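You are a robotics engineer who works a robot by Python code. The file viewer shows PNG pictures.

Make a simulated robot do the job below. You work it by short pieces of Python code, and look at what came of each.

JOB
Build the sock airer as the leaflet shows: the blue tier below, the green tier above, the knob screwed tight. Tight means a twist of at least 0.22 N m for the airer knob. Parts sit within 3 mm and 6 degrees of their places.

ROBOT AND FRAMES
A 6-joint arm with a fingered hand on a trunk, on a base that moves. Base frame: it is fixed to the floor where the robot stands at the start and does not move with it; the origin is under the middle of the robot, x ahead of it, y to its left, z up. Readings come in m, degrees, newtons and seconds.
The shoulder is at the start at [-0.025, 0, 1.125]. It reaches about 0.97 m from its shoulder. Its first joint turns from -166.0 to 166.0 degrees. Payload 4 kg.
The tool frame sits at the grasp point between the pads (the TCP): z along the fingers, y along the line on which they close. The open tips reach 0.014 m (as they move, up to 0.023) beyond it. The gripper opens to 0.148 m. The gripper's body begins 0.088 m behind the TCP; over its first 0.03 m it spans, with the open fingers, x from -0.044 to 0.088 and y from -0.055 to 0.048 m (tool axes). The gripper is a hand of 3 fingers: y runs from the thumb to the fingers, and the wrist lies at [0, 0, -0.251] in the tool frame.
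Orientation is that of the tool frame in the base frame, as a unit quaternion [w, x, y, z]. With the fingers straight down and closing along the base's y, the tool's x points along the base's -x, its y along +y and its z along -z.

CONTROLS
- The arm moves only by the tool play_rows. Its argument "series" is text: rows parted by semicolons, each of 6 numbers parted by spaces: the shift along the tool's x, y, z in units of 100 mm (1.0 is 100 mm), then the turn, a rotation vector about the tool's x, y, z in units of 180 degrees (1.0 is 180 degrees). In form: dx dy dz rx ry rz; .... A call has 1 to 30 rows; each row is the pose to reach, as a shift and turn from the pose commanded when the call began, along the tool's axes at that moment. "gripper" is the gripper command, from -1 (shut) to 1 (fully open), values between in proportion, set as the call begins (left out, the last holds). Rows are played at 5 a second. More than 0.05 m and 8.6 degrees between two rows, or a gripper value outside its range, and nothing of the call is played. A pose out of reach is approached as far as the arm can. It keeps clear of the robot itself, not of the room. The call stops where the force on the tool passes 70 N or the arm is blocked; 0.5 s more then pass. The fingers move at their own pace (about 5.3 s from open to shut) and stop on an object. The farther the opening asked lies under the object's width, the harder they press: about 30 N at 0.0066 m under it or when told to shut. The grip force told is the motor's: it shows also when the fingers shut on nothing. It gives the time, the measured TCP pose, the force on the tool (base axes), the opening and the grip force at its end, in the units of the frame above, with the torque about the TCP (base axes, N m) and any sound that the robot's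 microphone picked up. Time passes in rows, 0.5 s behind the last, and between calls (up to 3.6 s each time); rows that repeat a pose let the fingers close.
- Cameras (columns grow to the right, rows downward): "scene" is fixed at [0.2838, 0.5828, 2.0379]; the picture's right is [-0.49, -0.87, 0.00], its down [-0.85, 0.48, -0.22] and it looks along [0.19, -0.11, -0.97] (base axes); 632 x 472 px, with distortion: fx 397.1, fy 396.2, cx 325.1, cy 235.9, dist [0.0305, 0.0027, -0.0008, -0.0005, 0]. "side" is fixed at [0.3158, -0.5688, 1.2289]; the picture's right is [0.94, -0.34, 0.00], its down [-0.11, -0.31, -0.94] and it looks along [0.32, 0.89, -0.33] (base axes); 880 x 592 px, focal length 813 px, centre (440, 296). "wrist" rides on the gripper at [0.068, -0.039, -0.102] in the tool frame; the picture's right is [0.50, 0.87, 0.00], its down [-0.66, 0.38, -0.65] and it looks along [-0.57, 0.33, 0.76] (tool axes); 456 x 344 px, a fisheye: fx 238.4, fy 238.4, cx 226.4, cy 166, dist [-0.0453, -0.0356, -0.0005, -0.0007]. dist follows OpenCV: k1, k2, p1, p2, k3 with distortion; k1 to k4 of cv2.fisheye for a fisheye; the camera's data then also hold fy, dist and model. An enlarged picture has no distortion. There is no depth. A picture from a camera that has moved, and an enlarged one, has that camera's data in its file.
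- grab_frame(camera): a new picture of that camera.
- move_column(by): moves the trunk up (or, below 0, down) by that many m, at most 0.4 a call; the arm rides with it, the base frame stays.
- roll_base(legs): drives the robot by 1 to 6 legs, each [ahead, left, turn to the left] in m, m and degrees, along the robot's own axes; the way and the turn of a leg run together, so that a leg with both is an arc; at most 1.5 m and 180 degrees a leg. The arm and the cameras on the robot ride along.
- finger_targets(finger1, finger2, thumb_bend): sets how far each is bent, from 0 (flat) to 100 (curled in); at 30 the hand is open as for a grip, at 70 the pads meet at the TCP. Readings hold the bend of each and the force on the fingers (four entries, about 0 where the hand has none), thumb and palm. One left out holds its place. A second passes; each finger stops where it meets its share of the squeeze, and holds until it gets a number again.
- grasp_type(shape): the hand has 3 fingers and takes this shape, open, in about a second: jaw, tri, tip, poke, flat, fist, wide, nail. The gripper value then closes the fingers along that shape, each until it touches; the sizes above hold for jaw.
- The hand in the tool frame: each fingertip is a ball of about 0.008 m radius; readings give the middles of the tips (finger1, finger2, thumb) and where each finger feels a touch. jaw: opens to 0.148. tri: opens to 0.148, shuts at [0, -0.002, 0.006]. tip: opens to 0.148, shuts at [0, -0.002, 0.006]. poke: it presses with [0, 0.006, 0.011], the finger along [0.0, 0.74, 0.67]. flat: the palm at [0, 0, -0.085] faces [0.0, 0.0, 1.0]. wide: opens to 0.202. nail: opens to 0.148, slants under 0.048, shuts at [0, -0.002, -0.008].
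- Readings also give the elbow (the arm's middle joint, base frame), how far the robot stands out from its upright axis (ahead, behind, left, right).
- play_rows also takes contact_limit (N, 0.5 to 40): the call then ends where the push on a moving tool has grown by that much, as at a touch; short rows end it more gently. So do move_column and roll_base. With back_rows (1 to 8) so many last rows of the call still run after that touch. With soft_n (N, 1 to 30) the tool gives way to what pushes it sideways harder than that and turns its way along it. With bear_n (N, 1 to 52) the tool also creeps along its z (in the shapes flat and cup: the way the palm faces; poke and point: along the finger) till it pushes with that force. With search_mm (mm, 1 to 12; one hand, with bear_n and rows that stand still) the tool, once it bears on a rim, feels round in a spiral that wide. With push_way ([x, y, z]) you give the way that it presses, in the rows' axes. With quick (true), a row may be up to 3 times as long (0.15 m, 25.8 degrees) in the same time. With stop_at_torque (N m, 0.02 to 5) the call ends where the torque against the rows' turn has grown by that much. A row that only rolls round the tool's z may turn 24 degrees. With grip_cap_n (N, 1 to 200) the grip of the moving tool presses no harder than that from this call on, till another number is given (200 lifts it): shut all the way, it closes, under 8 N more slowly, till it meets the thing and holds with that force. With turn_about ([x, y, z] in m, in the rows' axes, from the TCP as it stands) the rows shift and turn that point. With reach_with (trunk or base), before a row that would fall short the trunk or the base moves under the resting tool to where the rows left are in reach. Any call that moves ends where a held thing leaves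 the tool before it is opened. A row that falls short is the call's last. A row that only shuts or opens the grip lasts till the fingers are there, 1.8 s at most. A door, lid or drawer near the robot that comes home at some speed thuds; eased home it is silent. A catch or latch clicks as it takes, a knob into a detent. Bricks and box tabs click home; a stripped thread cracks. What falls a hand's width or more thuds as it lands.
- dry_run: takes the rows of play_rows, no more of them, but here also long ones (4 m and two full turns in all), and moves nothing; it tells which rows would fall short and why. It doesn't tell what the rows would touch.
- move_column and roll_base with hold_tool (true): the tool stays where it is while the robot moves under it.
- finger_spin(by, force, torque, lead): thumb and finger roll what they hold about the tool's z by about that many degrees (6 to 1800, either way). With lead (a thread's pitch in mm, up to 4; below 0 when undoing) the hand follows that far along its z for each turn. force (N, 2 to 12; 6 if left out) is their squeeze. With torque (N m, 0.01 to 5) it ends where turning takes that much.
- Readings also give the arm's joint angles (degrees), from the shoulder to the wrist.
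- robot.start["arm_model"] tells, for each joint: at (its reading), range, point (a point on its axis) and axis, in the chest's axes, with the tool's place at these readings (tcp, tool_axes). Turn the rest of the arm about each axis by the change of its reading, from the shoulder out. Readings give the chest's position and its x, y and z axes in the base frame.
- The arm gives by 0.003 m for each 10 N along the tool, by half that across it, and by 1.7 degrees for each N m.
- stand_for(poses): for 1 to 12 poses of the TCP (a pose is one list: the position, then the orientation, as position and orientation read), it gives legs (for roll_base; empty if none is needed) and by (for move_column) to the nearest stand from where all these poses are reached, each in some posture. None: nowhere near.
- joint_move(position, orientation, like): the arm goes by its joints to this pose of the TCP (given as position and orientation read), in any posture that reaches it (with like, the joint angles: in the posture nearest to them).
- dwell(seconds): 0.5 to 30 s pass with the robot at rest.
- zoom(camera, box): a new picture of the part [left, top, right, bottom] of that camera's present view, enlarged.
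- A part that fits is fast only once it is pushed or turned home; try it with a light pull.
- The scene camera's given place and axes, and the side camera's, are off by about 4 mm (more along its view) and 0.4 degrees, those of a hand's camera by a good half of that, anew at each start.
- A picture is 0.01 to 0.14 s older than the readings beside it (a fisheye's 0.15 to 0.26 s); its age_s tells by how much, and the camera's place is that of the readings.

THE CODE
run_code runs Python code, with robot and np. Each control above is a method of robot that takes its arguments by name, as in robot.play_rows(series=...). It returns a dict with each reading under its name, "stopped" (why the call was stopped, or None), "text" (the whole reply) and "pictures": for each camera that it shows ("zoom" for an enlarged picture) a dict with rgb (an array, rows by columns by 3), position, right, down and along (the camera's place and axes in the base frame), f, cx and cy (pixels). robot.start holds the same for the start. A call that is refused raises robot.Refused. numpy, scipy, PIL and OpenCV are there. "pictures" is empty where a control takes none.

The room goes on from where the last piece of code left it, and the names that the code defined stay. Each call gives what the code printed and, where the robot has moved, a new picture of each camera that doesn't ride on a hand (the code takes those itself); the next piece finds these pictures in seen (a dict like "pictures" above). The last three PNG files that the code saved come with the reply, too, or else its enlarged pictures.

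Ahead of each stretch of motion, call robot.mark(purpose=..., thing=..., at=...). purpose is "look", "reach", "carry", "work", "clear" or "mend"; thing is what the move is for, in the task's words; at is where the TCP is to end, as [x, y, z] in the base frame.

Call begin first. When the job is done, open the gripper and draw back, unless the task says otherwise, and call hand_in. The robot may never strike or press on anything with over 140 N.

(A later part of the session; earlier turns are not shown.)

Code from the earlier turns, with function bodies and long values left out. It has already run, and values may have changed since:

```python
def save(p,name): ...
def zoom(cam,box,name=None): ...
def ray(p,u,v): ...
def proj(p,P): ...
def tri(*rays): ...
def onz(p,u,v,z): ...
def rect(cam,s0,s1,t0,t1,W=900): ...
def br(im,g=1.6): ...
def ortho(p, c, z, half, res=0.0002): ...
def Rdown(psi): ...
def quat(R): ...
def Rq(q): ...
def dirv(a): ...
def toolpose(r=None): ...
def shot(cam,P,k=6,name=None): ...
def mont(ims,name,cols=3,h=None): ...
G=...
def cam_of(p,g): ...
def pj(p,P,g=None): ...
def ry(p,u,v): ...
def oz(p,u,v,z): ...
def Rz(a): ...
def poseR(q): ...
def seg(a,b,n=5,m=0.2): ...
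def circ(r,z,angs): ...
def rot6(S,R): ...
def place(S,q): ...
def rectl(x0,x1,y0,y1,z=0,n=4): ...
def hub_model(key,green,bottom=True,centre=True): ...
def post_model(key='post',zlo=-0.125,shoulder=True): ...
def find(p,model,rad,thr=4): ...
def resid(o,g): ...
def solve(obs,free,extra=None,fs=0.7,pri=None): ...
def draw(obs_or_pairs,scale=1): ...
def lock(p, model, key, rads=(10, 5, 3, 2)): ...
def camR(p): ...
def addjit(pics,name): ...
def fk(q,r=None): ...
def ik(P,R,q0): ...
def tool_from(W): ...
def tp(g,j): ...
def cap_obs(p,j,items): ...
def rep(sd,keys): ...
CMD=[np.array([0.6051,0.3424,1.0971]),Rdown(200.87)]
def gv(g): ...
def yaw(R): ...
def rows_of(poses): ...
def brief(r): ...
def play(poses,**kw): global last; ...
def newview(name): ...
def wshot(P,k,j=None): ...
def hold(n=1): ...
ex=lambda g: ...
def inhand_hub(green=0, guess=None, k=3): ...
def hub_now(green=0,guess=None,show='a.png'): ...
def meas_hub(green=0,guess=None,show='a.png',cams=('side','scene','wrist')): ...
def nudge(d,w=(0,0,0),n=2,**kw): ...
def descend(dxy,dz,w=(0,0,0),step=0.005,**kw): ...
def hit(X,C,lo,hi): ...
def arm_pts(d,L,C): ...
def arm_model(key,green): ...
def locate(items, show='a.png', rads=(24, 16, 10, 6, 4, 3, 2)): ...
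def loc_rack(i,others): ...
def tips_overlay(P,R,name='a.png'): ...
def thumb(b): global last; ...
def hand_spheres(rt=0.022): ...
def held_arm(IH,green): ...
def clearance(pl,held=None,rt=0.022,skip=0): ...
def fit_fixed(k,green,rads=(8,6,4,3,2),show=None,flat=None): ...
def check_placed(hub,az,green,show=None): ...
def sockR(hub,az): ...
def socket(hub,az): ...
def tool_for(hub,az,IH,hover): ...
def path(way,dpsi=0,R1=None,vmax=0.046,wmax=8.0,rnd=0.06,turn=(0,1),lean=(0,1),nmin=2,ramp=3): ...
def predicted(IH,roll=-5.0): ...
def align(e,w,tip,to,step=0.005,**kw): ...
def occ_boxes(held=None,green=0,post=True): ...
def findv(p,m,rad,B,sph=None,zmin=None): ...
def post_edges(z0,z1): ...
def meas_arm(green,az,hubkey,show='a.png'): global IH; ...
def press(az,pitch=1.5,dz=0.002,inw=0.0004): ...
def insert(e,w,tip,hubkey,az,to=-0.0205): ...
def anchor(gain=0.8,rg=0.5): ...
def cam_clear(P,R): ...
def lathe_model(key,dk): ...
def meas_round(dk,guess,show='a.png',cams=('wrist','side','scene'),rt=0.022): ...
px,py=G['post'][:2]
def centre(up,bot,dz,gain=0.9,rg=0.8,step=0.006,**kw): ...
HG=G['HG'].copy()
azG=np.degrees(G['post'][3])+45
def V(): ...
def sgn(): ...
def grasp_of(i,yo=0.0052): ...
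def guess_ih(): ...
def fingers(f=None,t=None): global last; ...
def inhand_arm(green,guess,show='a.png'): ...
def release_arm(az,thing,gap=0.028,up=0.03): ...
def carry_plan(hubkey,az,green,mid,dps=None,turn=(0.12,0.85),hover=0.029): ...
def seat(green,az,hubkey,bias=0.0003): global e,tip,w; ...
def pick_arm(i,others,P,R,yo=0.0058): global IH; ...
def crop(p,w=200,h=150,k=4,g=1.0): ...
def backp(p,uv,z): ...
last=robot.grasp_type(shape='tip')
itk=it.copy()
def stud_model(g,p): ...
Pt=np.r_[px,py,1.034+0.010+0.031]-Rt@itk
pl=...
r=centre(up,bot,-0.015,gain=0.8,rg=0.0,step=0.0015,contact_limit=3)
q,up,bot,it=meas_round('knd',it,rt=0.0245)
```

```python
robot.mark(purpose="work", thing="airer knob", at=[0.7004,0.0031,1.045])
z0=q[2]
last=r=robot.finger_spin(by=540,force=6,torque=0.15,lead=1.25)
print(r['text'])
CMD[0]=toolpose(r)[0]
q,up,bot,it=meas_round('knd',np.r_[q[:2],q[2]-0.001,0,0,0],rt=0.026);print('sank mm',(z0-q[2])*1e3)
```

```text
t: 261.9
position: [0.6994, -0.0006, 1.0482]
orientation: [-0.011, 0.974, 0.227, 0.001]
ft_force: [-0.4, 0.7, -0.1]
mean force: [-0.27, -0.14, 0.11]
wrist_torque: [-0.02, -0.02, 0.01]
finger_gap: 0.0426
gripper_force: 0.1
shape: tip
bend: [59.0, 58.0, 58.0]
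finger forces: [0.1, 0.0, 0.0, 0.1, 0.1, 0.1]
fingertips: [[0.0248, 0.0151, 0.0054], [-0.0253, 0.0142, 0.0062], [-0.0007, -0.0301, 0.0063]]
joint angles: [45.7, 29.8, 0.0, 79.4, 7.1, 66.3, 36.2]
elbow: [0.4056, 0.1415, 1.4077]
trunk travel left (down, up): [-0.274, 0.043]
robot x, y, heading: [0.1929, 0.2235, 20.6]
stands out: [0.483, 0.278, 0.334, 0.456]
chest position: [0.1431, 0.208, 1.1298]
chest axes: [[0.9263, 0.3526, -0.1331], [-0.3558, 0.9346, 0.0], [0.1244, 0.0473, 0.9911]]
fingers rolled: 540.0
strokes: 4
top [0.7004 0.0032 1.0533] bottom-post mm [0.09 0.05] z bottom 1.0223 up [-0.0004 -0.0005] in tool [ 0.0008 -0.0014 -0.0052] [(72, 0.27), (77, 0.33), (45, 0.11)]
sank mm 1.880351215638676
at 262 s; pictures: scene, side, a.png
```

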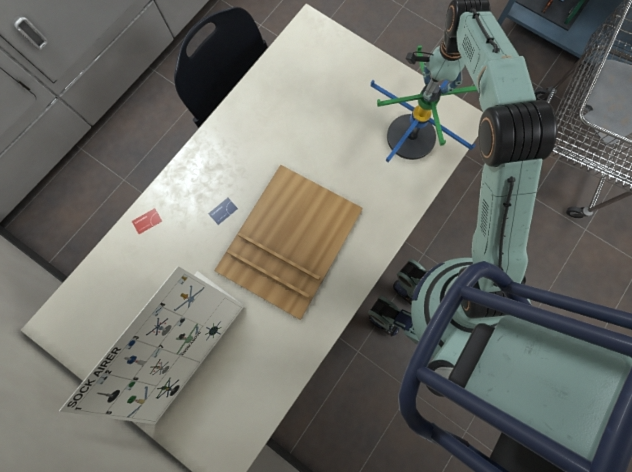

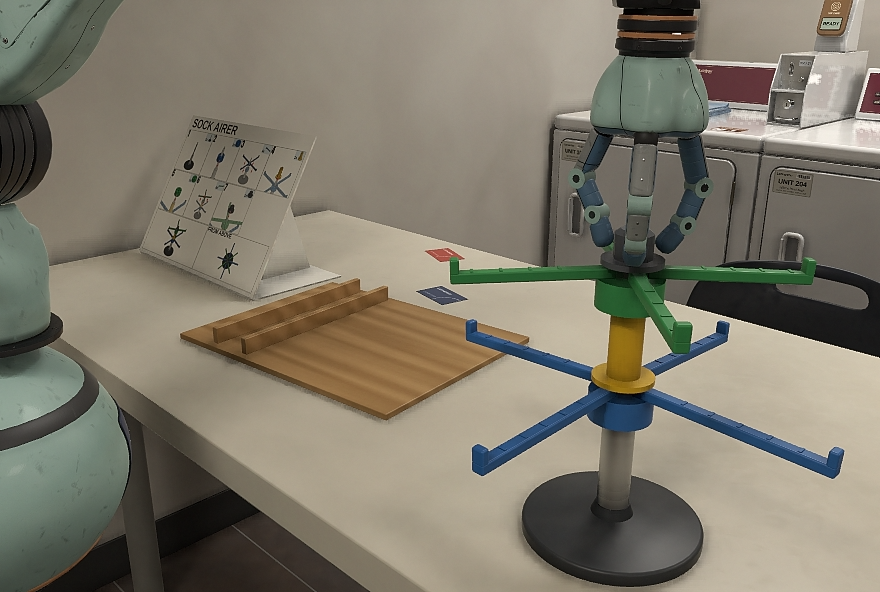

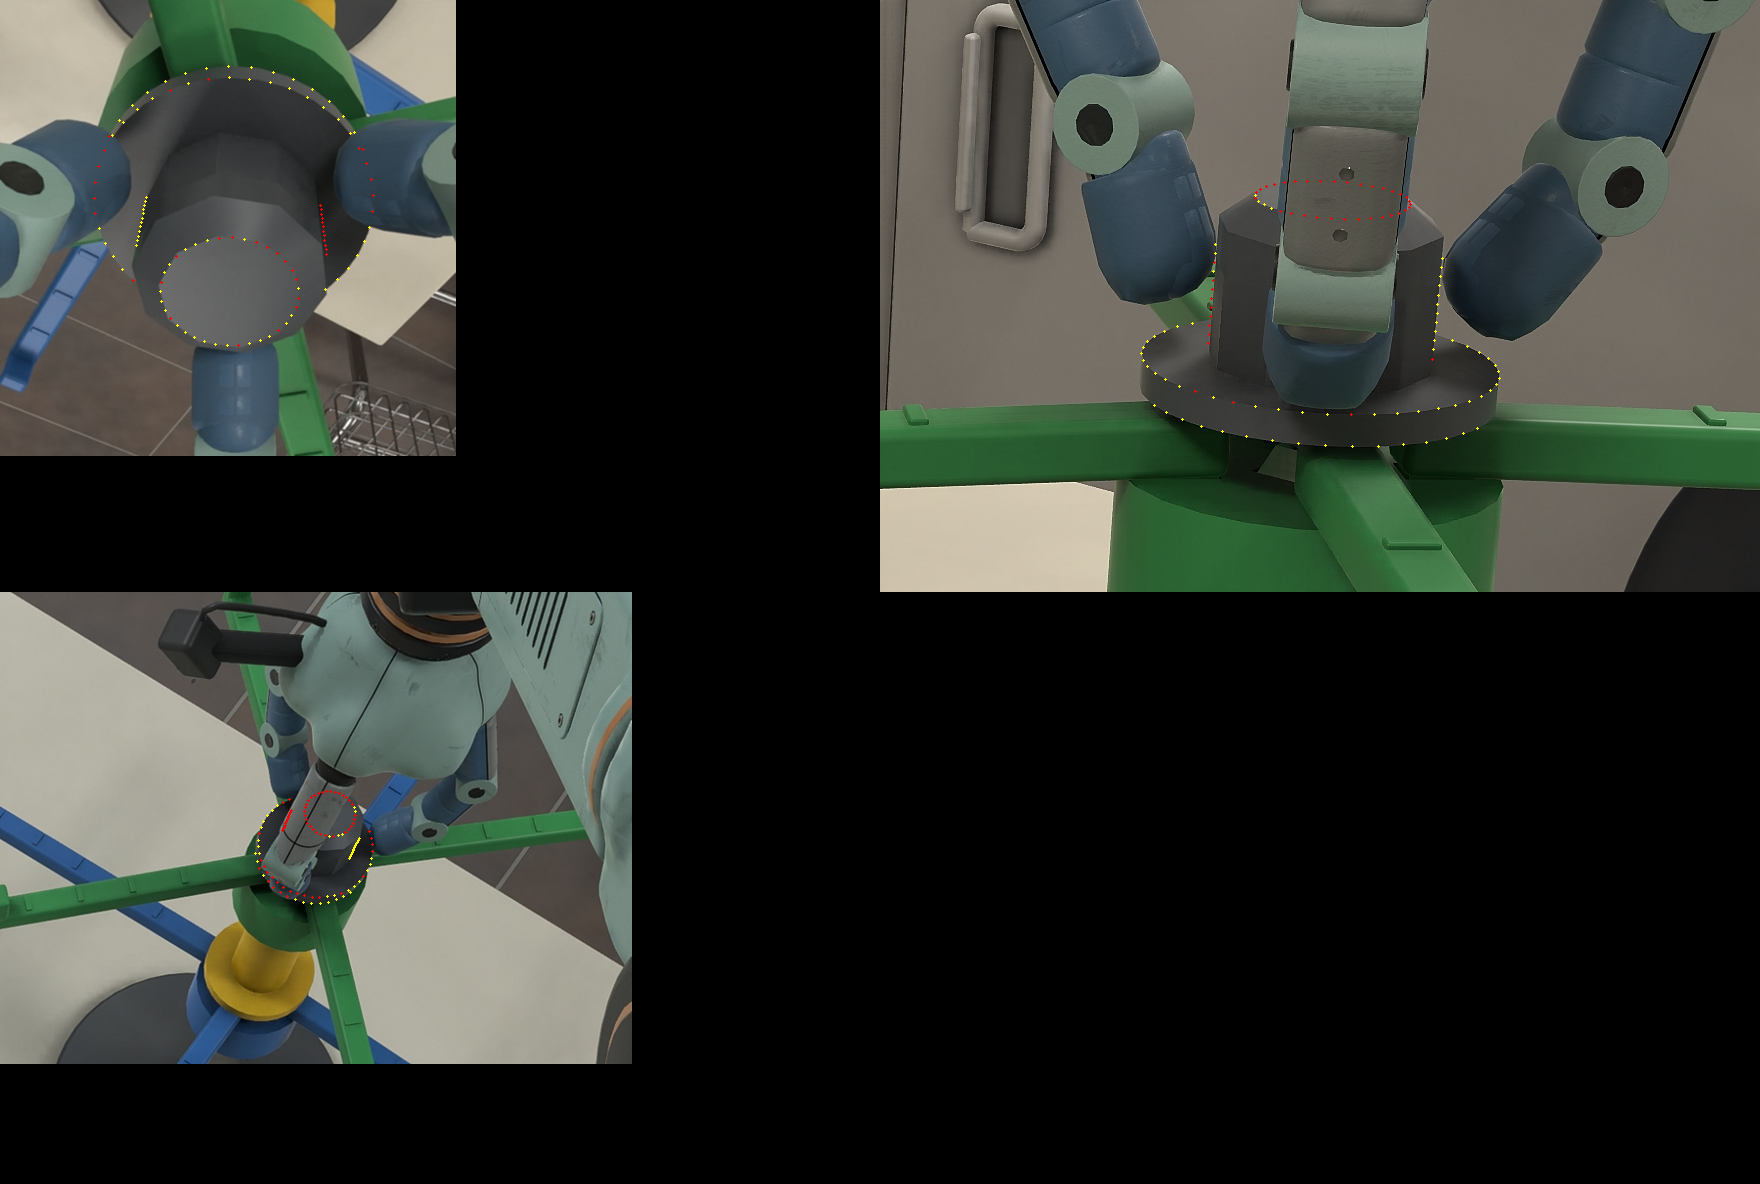

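```python
z0=q[2]
last=r=robot.finger_spin(by=1260,force=6,torque=0.14,lead=1.25)
print(r['text'])
CMD[:]=list(toolpose(r))
q,up,bot,it=meas_round('knd',np.r_[q[:2],q[2]-0.0025,0,0,0],rt=0.028);print('sank mm',(z0-q[2])*1e3)
```

```text
t: 317.4
position: [0.6992, -0.0009, 1.0426]
orientation: [-0.013, 0.998, -0.069, -0.003]
ft_force: [0.8, 0.0, -0.1]
mean force: [0.29, -0.18, 0.23]
wrist_torque: [0.0, 0.02, -0.01]
finger_gap: 0.0357
gripper_force: 0.1
shape: tip
bend: [60.0, 61.0, 60.0]
finger forces: [0.2, 0.0, 0.1, 0.0, 0.0, 0.0]
fingertips: [[0.0241, 0.0107, 0.0056], [-0.0212, 0.0141, 0.0056], [0.0003, -0.026, 0.0058]]
joint angles: [45.7, 29.9, 0.0, 80.2, 7.4, 65.5, 70.1]
elbow: [0.4056, 0.1415, 1.4077]
trunk travel left (down, up): [-0.274, 0.043]
robot x, y, heading: [0.1929, 0.2235, 20.6]
stands out: [0.5, 0.278, 0.334, 0.455]
chest position: [0.1431, 0.208, 1.1298]
chest axes: [[0.9263, 0.3526, -0.1331], [-0.3558, 0.9346, 0.0], [0.1244, 0.0474, 0.9911]]
fingers rolled: 928.0
strokes: 8
stopped: the twist at the wrist rose to the torque asked for
top [0.7004 0.0032 1.0501] bottom-post mm [0.16 0.06] z bottom 1.0191 up [-0.0018 -0.0019] in tool [ 0.0014 -0.0008 -0.0072] [(67, 0.29), (78, 0.25), (62, 0.23)]
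sank mm 3.2028464322917394
at 317 s; pictures: scene, side, a.png
```

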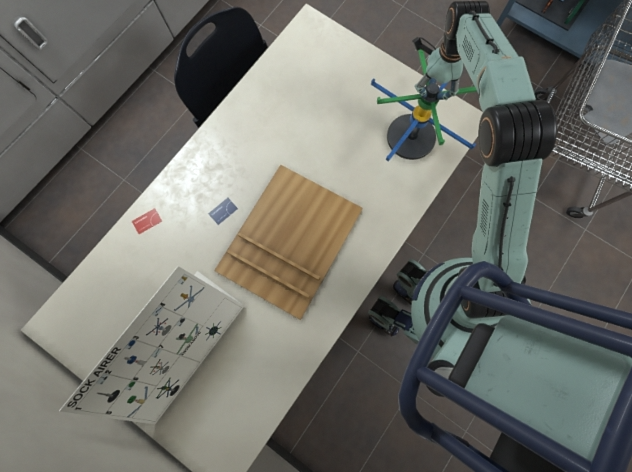

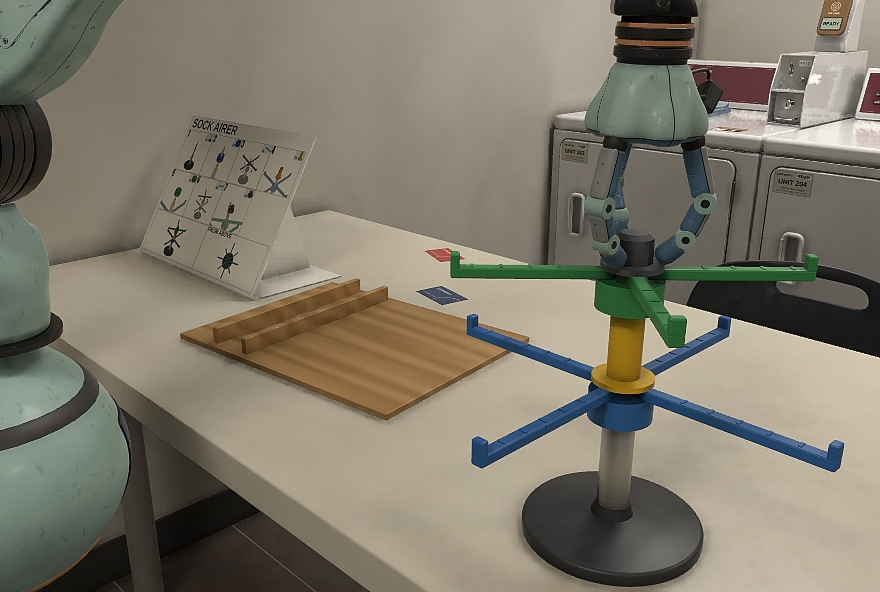

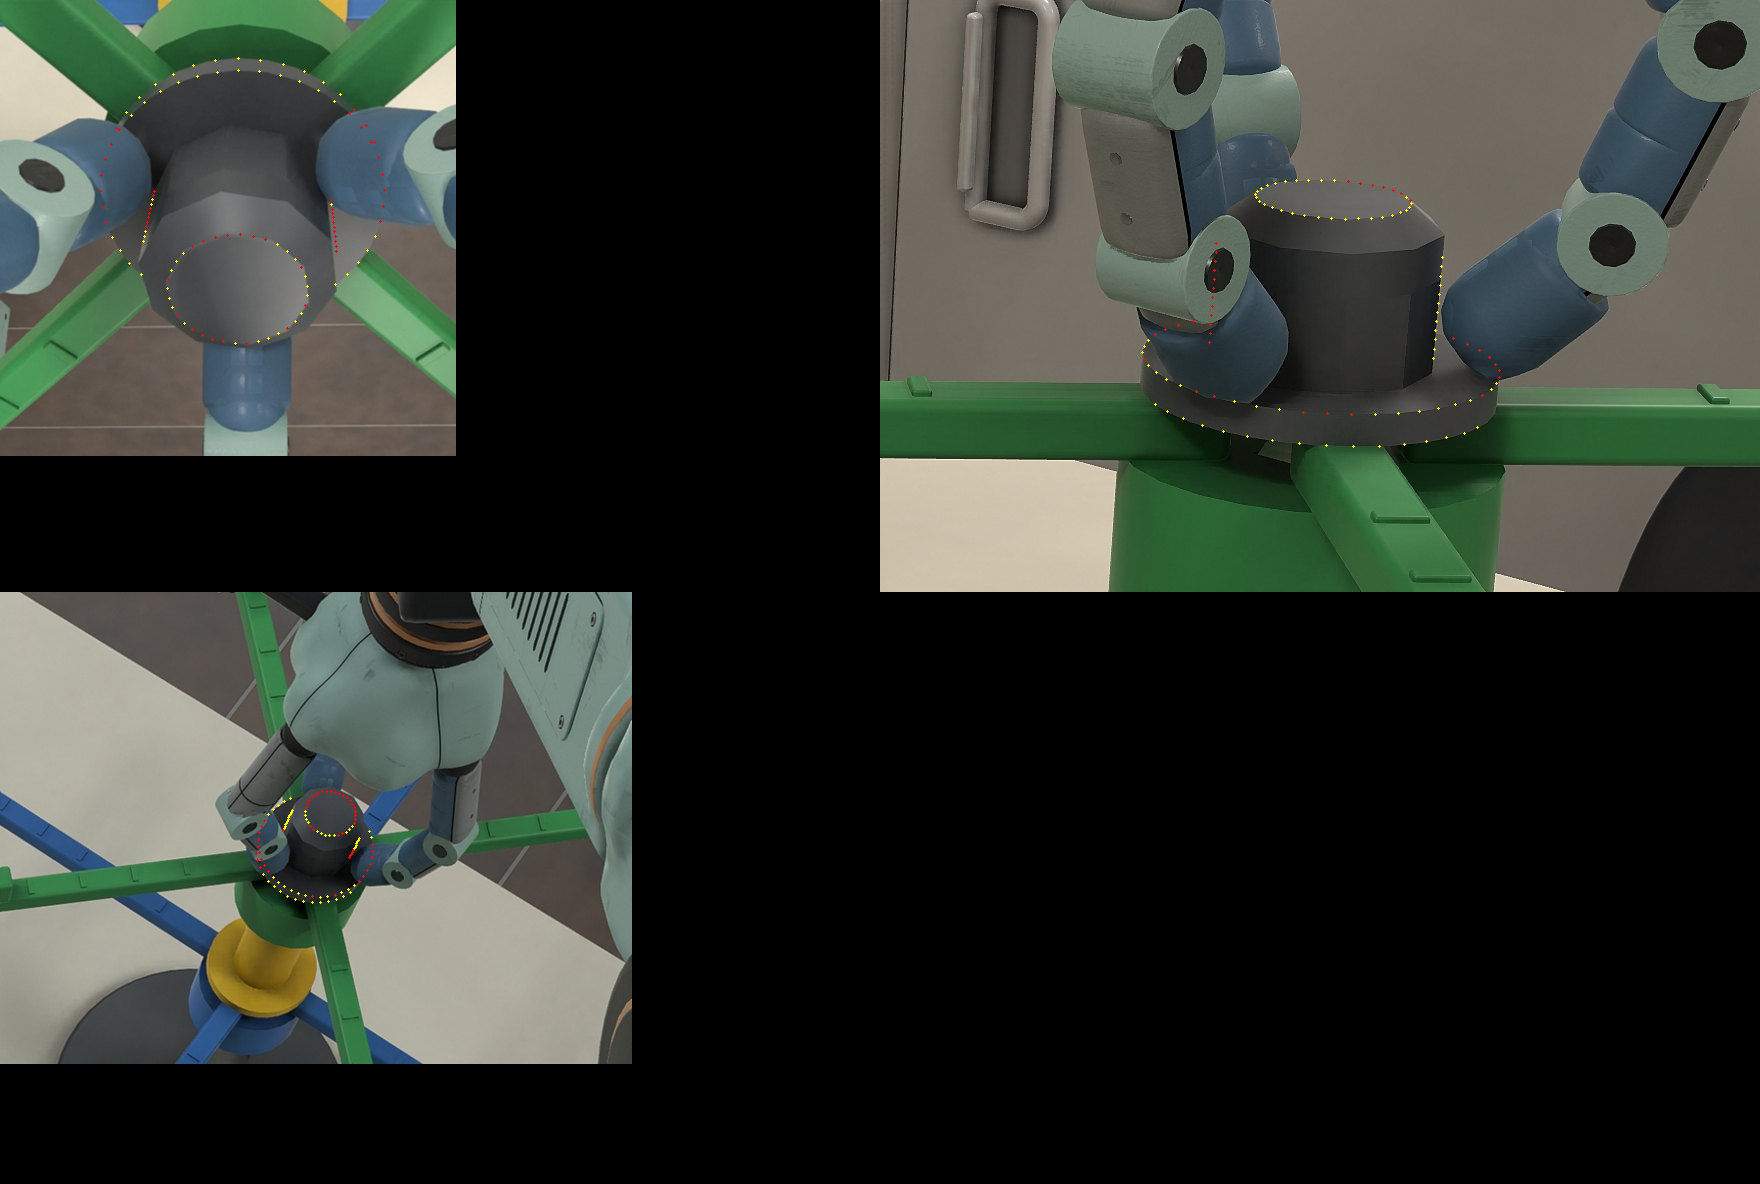

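```python
for k in range(4): check_placed(HG,azG+90*k,1)
P0,R0=CMD
d=R0@np.array([0.0007,-0.0010,0])
r=play([(P0+d,R0)]*3,gripper=gv(0.026),grip_cap_n=12);print(r['fingertips'],r['bend'])
q,up,bot,it=meas_round('knd',q,rt=0.0245)
```

```text
placed az 70: off mm [-1.46 -0.41  1.32] yaw,roll,pitch [-0.89  0.86  0.38] 76
placed az 160: off mm [-0.53  1.   -0.92] yaw,roll,pitch [-1.1  -1.43  0.04] 184
placed az 250: off mm [ 0.37  0.68 -1.08] yaw,roll,pitch [-1.01 -0.56 -0.03] 168
placed az 340: off mm [-0.18 -0.3  -1.07] yaw,roll,pitch [-1.47  0.47  0.09] 129
t 318.4 stop None P [0.7004 0.0017 1.0417] yaw -7.79 err mm [ 0.4  1.7 -0.9] deg [ 0.   -0.    0.11] F [0.3, -1.4, -0.2] T [0.01, -0.01, 0.02] gap 0.0312 grip 11.8 [9.7, 9.9, 0.0, 0.0, 8.4, 0.0]
{'mean force': [0.05, -0.83, -0.15], 'touch': [[0.0145, 0.0094, 0.0054], [-0.014, 0.0089, 0.0053], [0.0016, -0.0161, 0.0044]], "joints allow a turn about the tool's z of": [100.0, -240.0]}
[[0.02, 0.0116, 0.0048], [-0.0187, 0.0118, 0.0055], [-0.0005, -0.0208, 0.0047]] [62.0, 63.0, 62.0]
top [0.7005 0.0032 1.0501] bottom-post mm [0.16 0.01] z bottom 1.0191 up [-0.0016 -0.0008] in tool [ 0.0007  0.     -0.0079] [(65, 0.35), (72, 0.35), (54, 0.22)]
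at 318 s; pictures: scene, side, a.png
```

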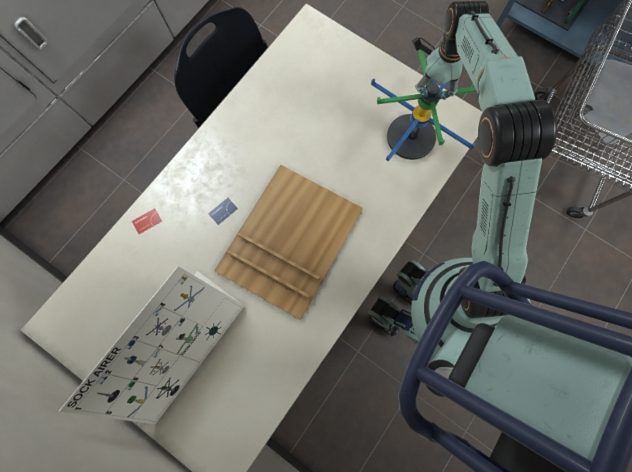

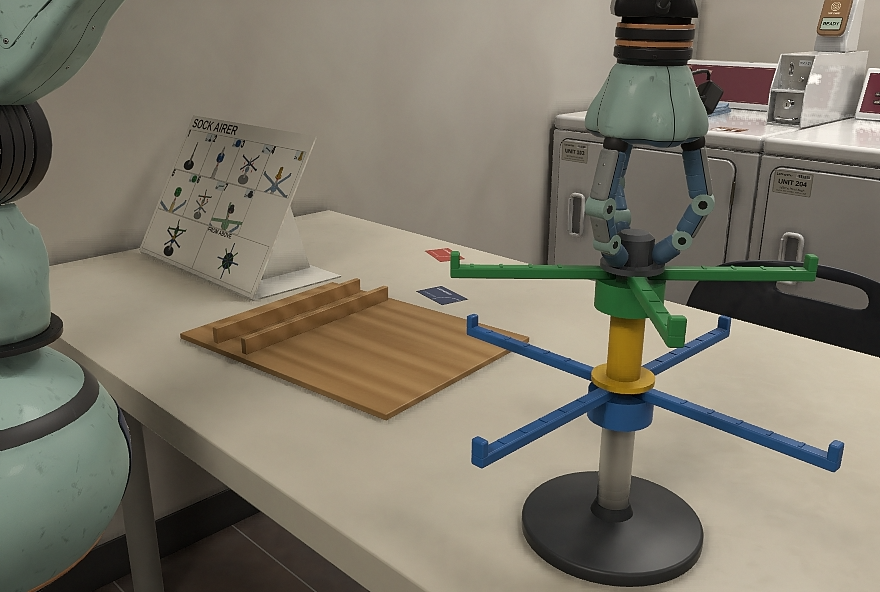

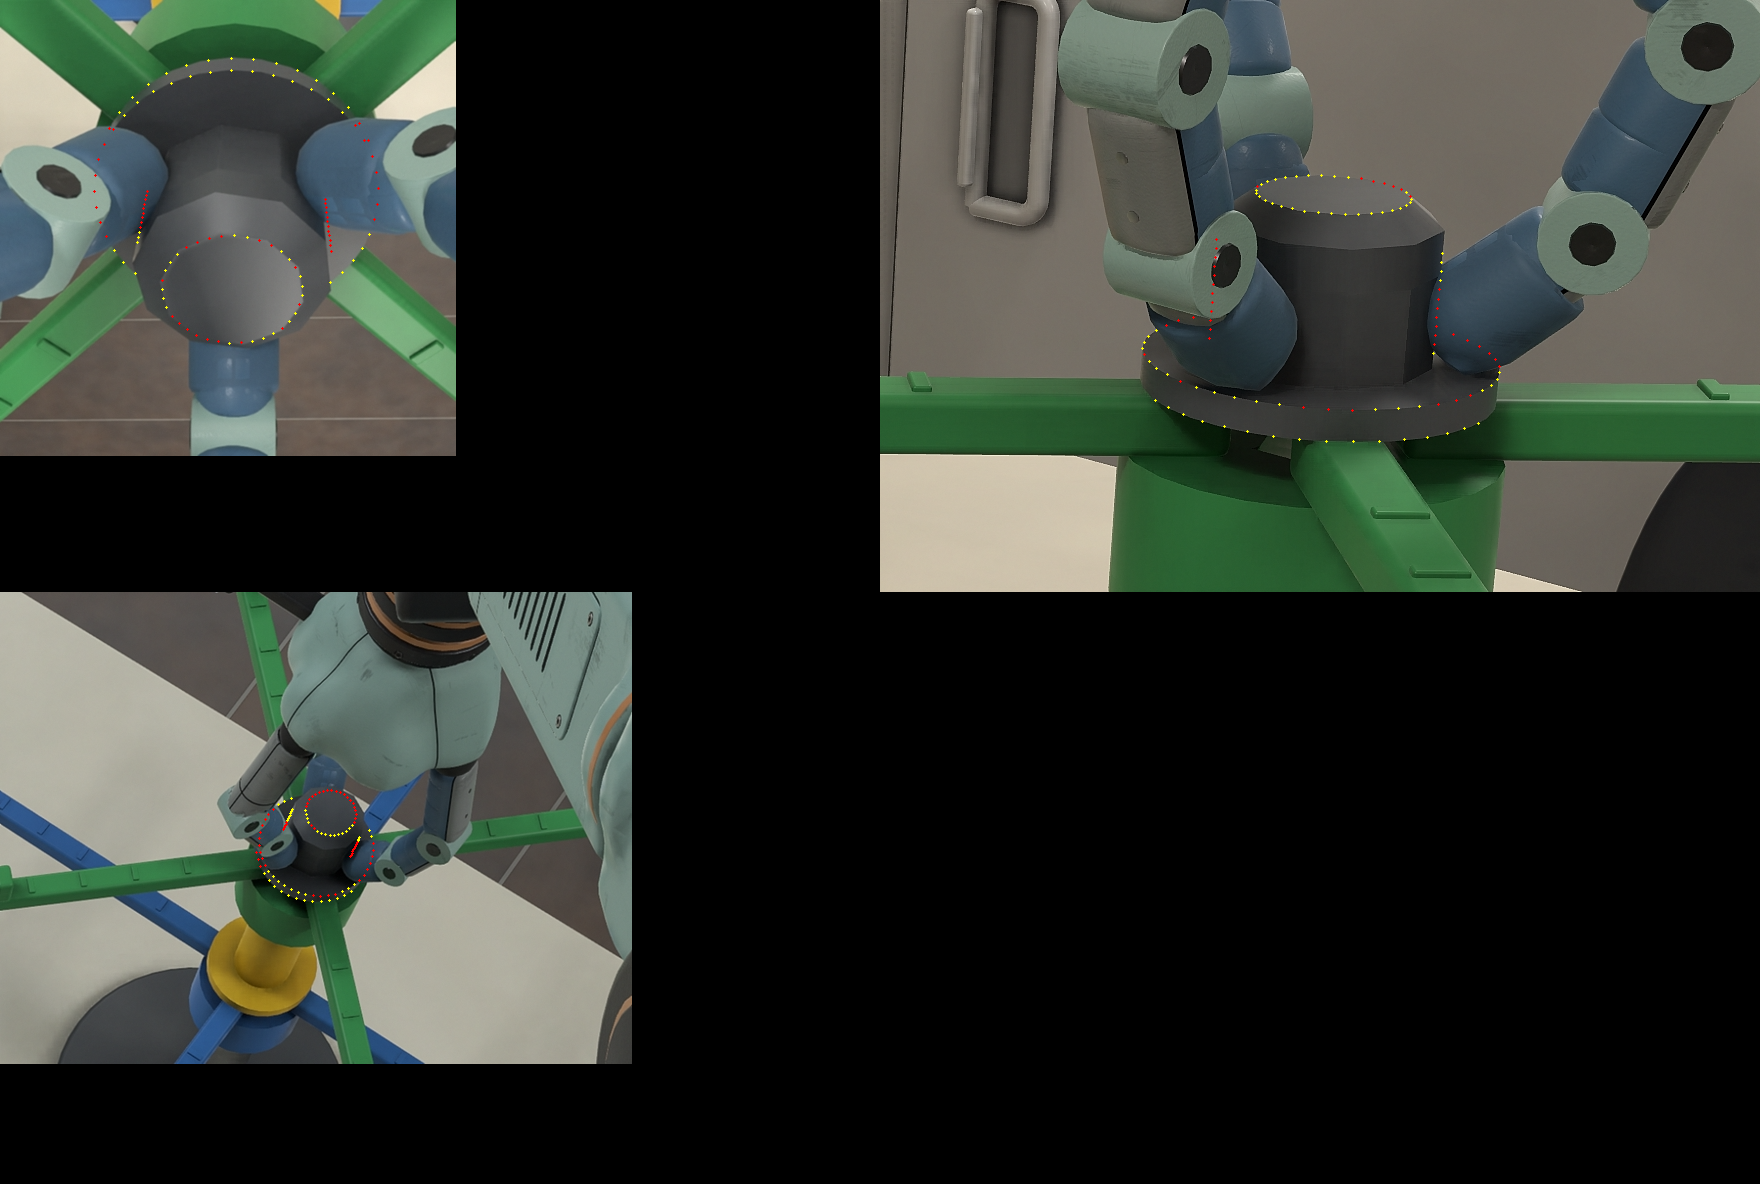

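```python
kb=[shot('side',q[:3]-[0,0,.012]),shot('scene',q[:3]-[0,0,.012])]
P0,R0=CMD;c=P0+R0@np.array([0.0006,0.0001,0])
rows=[(c+Rz(-np.radians(a_))@(P0-c)-[0,0,0.00125*a_/360],Rz(-np.radians(a_))@R0) for a_ in np.arange(2.5,70.1,2.5)]
robot.mark(purpose="work", thing="airer knob", at=[float(v) for v in P0])
r=robot.play_rows(series=rows_of(rows),stop_at_torque=0.32);last=r;print(r['text'])
CMD[:]=list(toolpose(r))
ka=[shot('side',q[:3]-[0,0,.012]),shot('scene',q[:3]-[0,0,.012])]
print([robot.grab_frame(camera='wrist').get('wrist_torque') for _ in range(4)])
mont([crop(kb[0],400,330,2,0.6),crop(ka[0],400,330,2,0.6),crop(kb[1],200,165,4,0.6),crop(ka[1],200,165,4,0.6)],'a.png',2)
```

```text
t: 323.4
position: [0.7005, 0.0017, 1.0415]
orientation: [-0.011, 0.954, -0.3, 0.002]
ft_force: [-0.4, -0.7, 0.7]
wrist_torque: [0.02, -0.02, 0.39]
finger_gap: 0.0319
gripper_force: 12.1
shape: tip
bend: [62.0, 63.0, 61.0]
finger forces: [11.4, 11.8, 0.0, 0.0, 9.8, 0.0]
fingertips: [[0.0198, 0.0095, 0.005], [-0.0187, 0.0118, 0.0055], [0.0001, -0.0222, 0.0056]]
touch: [[0.0146, 0.0088, 0.0054], [-0.0146, 0.0084, 0.0053], [0.0003, -0.0158, 0.0049]]
joint angles: [45.6, 29.4, 0.0, 81.3, 7.5, 64.0, 97.1]
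elbow: [0.4022, 0.1445, 1.41]
joints allow a turn about the tool's z of: [70.0, -270.0]
trunk travel left (down, up): [-0.274, 0.043]
robot x, y, heading: [0.1929, 0.2235, 20.6]
stands out: [0.491, 0.278, 0.334, 0.457]
chest position: [0.1432, 0.2079, 1.1298]
chest axes: [[0.9262, 0.3527, -0.133], [-0.3558, 0.9346, 0.0001], [0.1244, 0.0472, 0.9911]]
stopped in row 13: the torque grew by the amount asked; the commanded pose is now the measured one
[None, None, None, None]
at 323 s; pictures: scene, side, a.png
```

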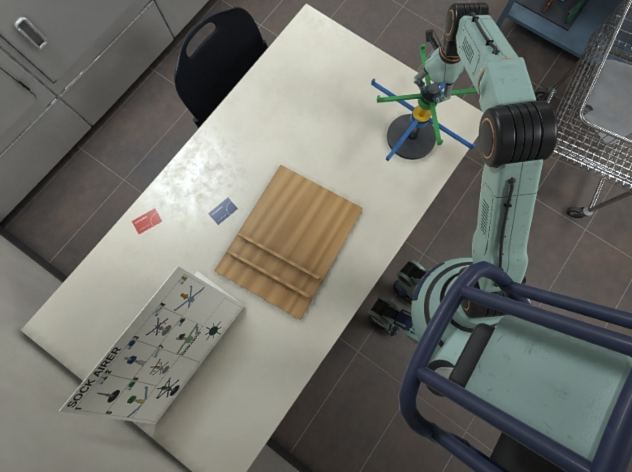

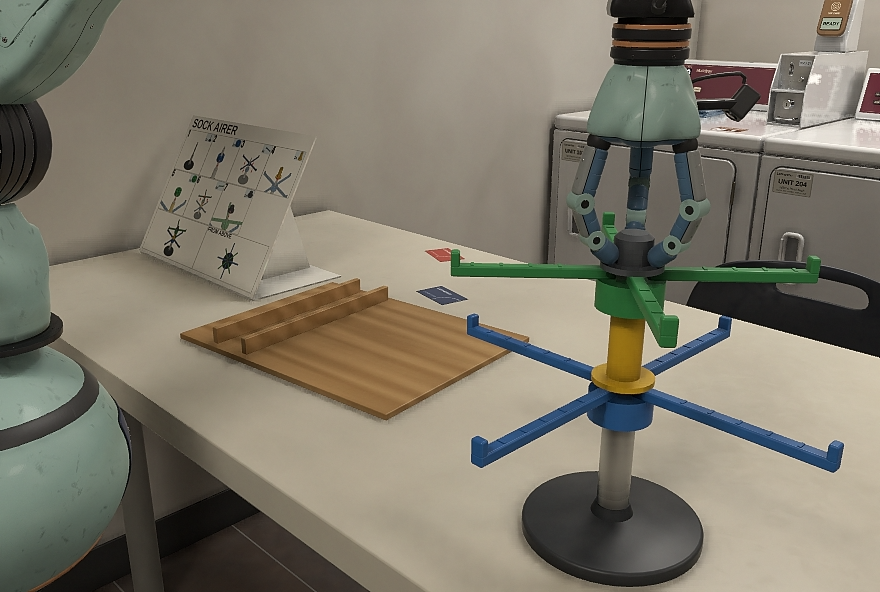

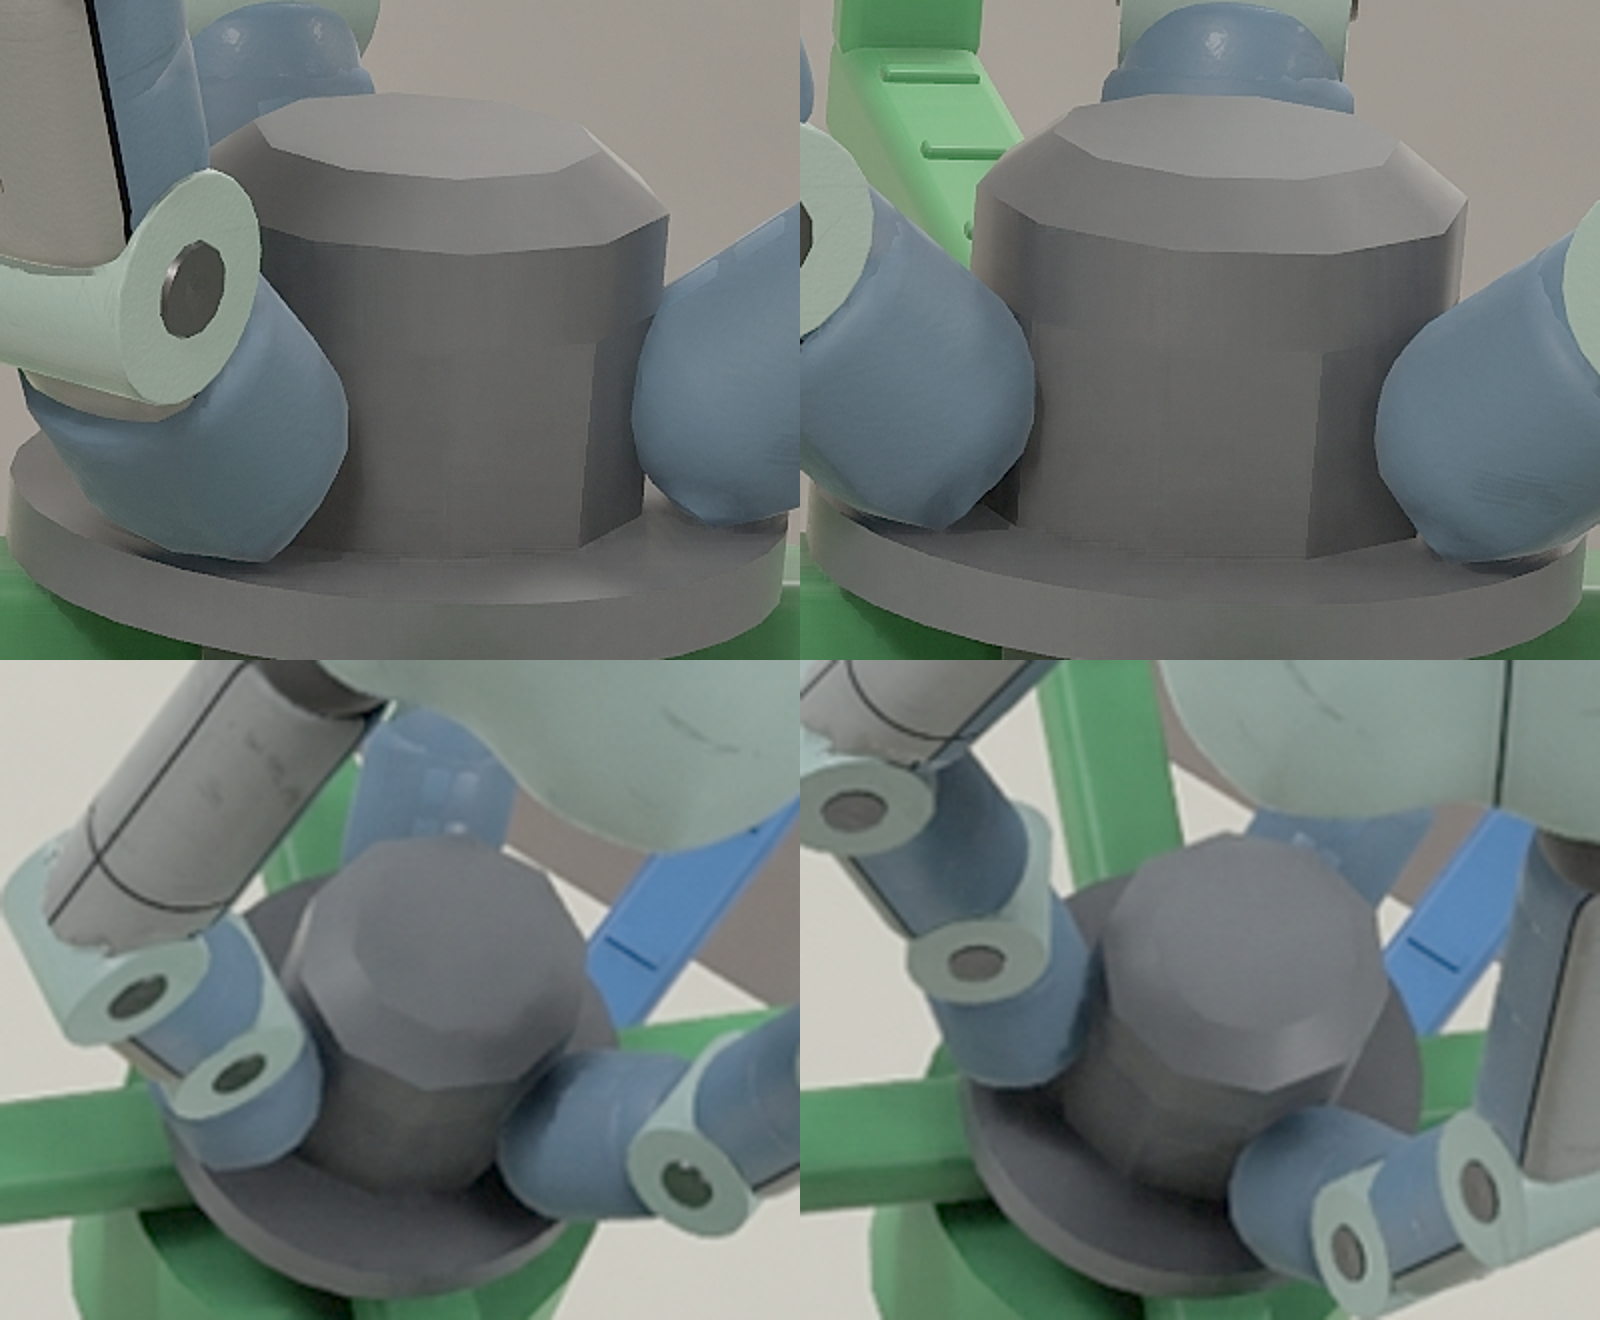

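```python
def check2(hub,az,green,show=None,yaws=(0,-1.5,-3,-4.5)):
    m=arm_model('tp',green);q0=np.r_[socket(hub,az)+[0,0,.010],np.radians(az+180),0,0];ex_=poseR(q0)[:,0];L=G['armL'][green]
    pics=[shot('side',q0[:3]-0.03*ex_),shot('side',q0[:3]-(L-.03)*ex_),shot('scene',q0[:3]-.07*ex_)]
    best=None
    for dy in yaws:
        c=np.r_[px,py,0];G['tp']=np.r_[c+Rz(np.radians(dy))@(q0[:3]-c)-[0,0,.0007],q0[3]+np.radians(dy),0,0];keep=G['tp'].copy()
        for rad in(12,7,4,2):
            ob=[find(p,m,rad if p['cam']=='side' else max(2,rad/2)) for p in pics];ob=[o for o in ob if o['ok'].sum()>2]
            solve(ob,['tp'],fs=rad/4,pri={'tp':(keep,np.array([.002]*3+[.03]*3)/max(1,rad/2))})
        sc_=sum((np.abs(resid(o,G))<1).sum() for o in ob)
        if best is None or sc_>best[0]: best=(sc_,G['tp'].copy(),ob)
    G['tp']=q=best[1];Rd=Rz(np.radians(az+180))
    mid=lambda q:q[:3]+poseR(q)@[-(L/2-.007),0,-.005]
    if show: mont(draw(best[2]),show,2)
    print('az %.0f: peg off mm'%az,np.round(Rd.T@(q[:3]-q0[:3])*1e3,2),'mid off',np.round(Rd.T@(mid(q)-mid(q0))*1e3,2),'yaw,roll,pitch',np.round(np.degrees(q[3:]-q0[3:]),2),best[0])
    return q
print(G['post'],np.degrees(G['post'][3]),HG,np.degrees(HG[3]),azG,[k for k in G if k.startswith('H')])
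for k in range(4): check2(HG,azG+90*k,1,'a.png' if k==2 else None)
HBk=[k for k in G if k.startswith('H') and k!='HG'][0];HB0=np.r_[px,py,0.9035,G['post'][3],0,0]
for k in range(4): check2(HB0,np.degrees(G['post'][3])+90*k,0,None,(0,-1.5,-3))
mont([shot('scene',np.r_[px,py,0.98],3.2)['rgb'],shot('side',np.r_[px,py,0.95],2.1)['rgb']],'b.png',2)
```

```text
[0.7003 0.0032 1.009  0.4297] 24.62148566047406 [ 0.7002  0.003   1.0099  1.2118  0.0016 -0.    ] 69.43327272253428 69.62148566047406 ['HB', 'HG']
az 70: peg off mm [-0.5   1.84 -1.51] mid off [-0.44  5.04 -1.2 ] yaw,roll,pitch [-3.03  0.09  0.29] 134
az 160: peg off mm [-0.17  1.87 -0.97] mid off [-0.11  4.68 -0.87] yaw,roll,pitch [-2.78 -1.39  0.09] 170
az 250: peg off mm [ 1.7   0.98 -1.49] mid off [ 1.79  4.12 -1.56] yaw,roll,pitch [-3.   -0.19 -0.06] 195
az 340: peg off mm [-0.36  1.   -0.9 ] mid off [-0.27  4.17 -0.96] yaw,roll,pitch [-2.98  0.4  -0.05] 149
az 25: peg off mm [-0.54 -0.46 -0.61] mid off [-0.53  1.19 -0.58] yaw,roll,pitch [-1.22 -0.14  0.02] 151
az 115: peg off mm [-0.61  0.47 -0.15] mid off [-0.6   1.52 -0.15] yaw,roll,pitch [-0.88 -1.67 -0.  ] 179
az 205: peg off mm [-0.01  1.56 -0.43] mid off [-0.02  2.38 -0.26] yaw,roll,pitch [-0.88 -4.35  0.11] 162
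az 295: peg off mm [0.08 0.44 0.07] mid off [ 0.11  1.73 -0.23] yaw,roll,pitch [-0.81  1.97 -0.22] 85
at 323 s; pictures: a.png, b.png
```

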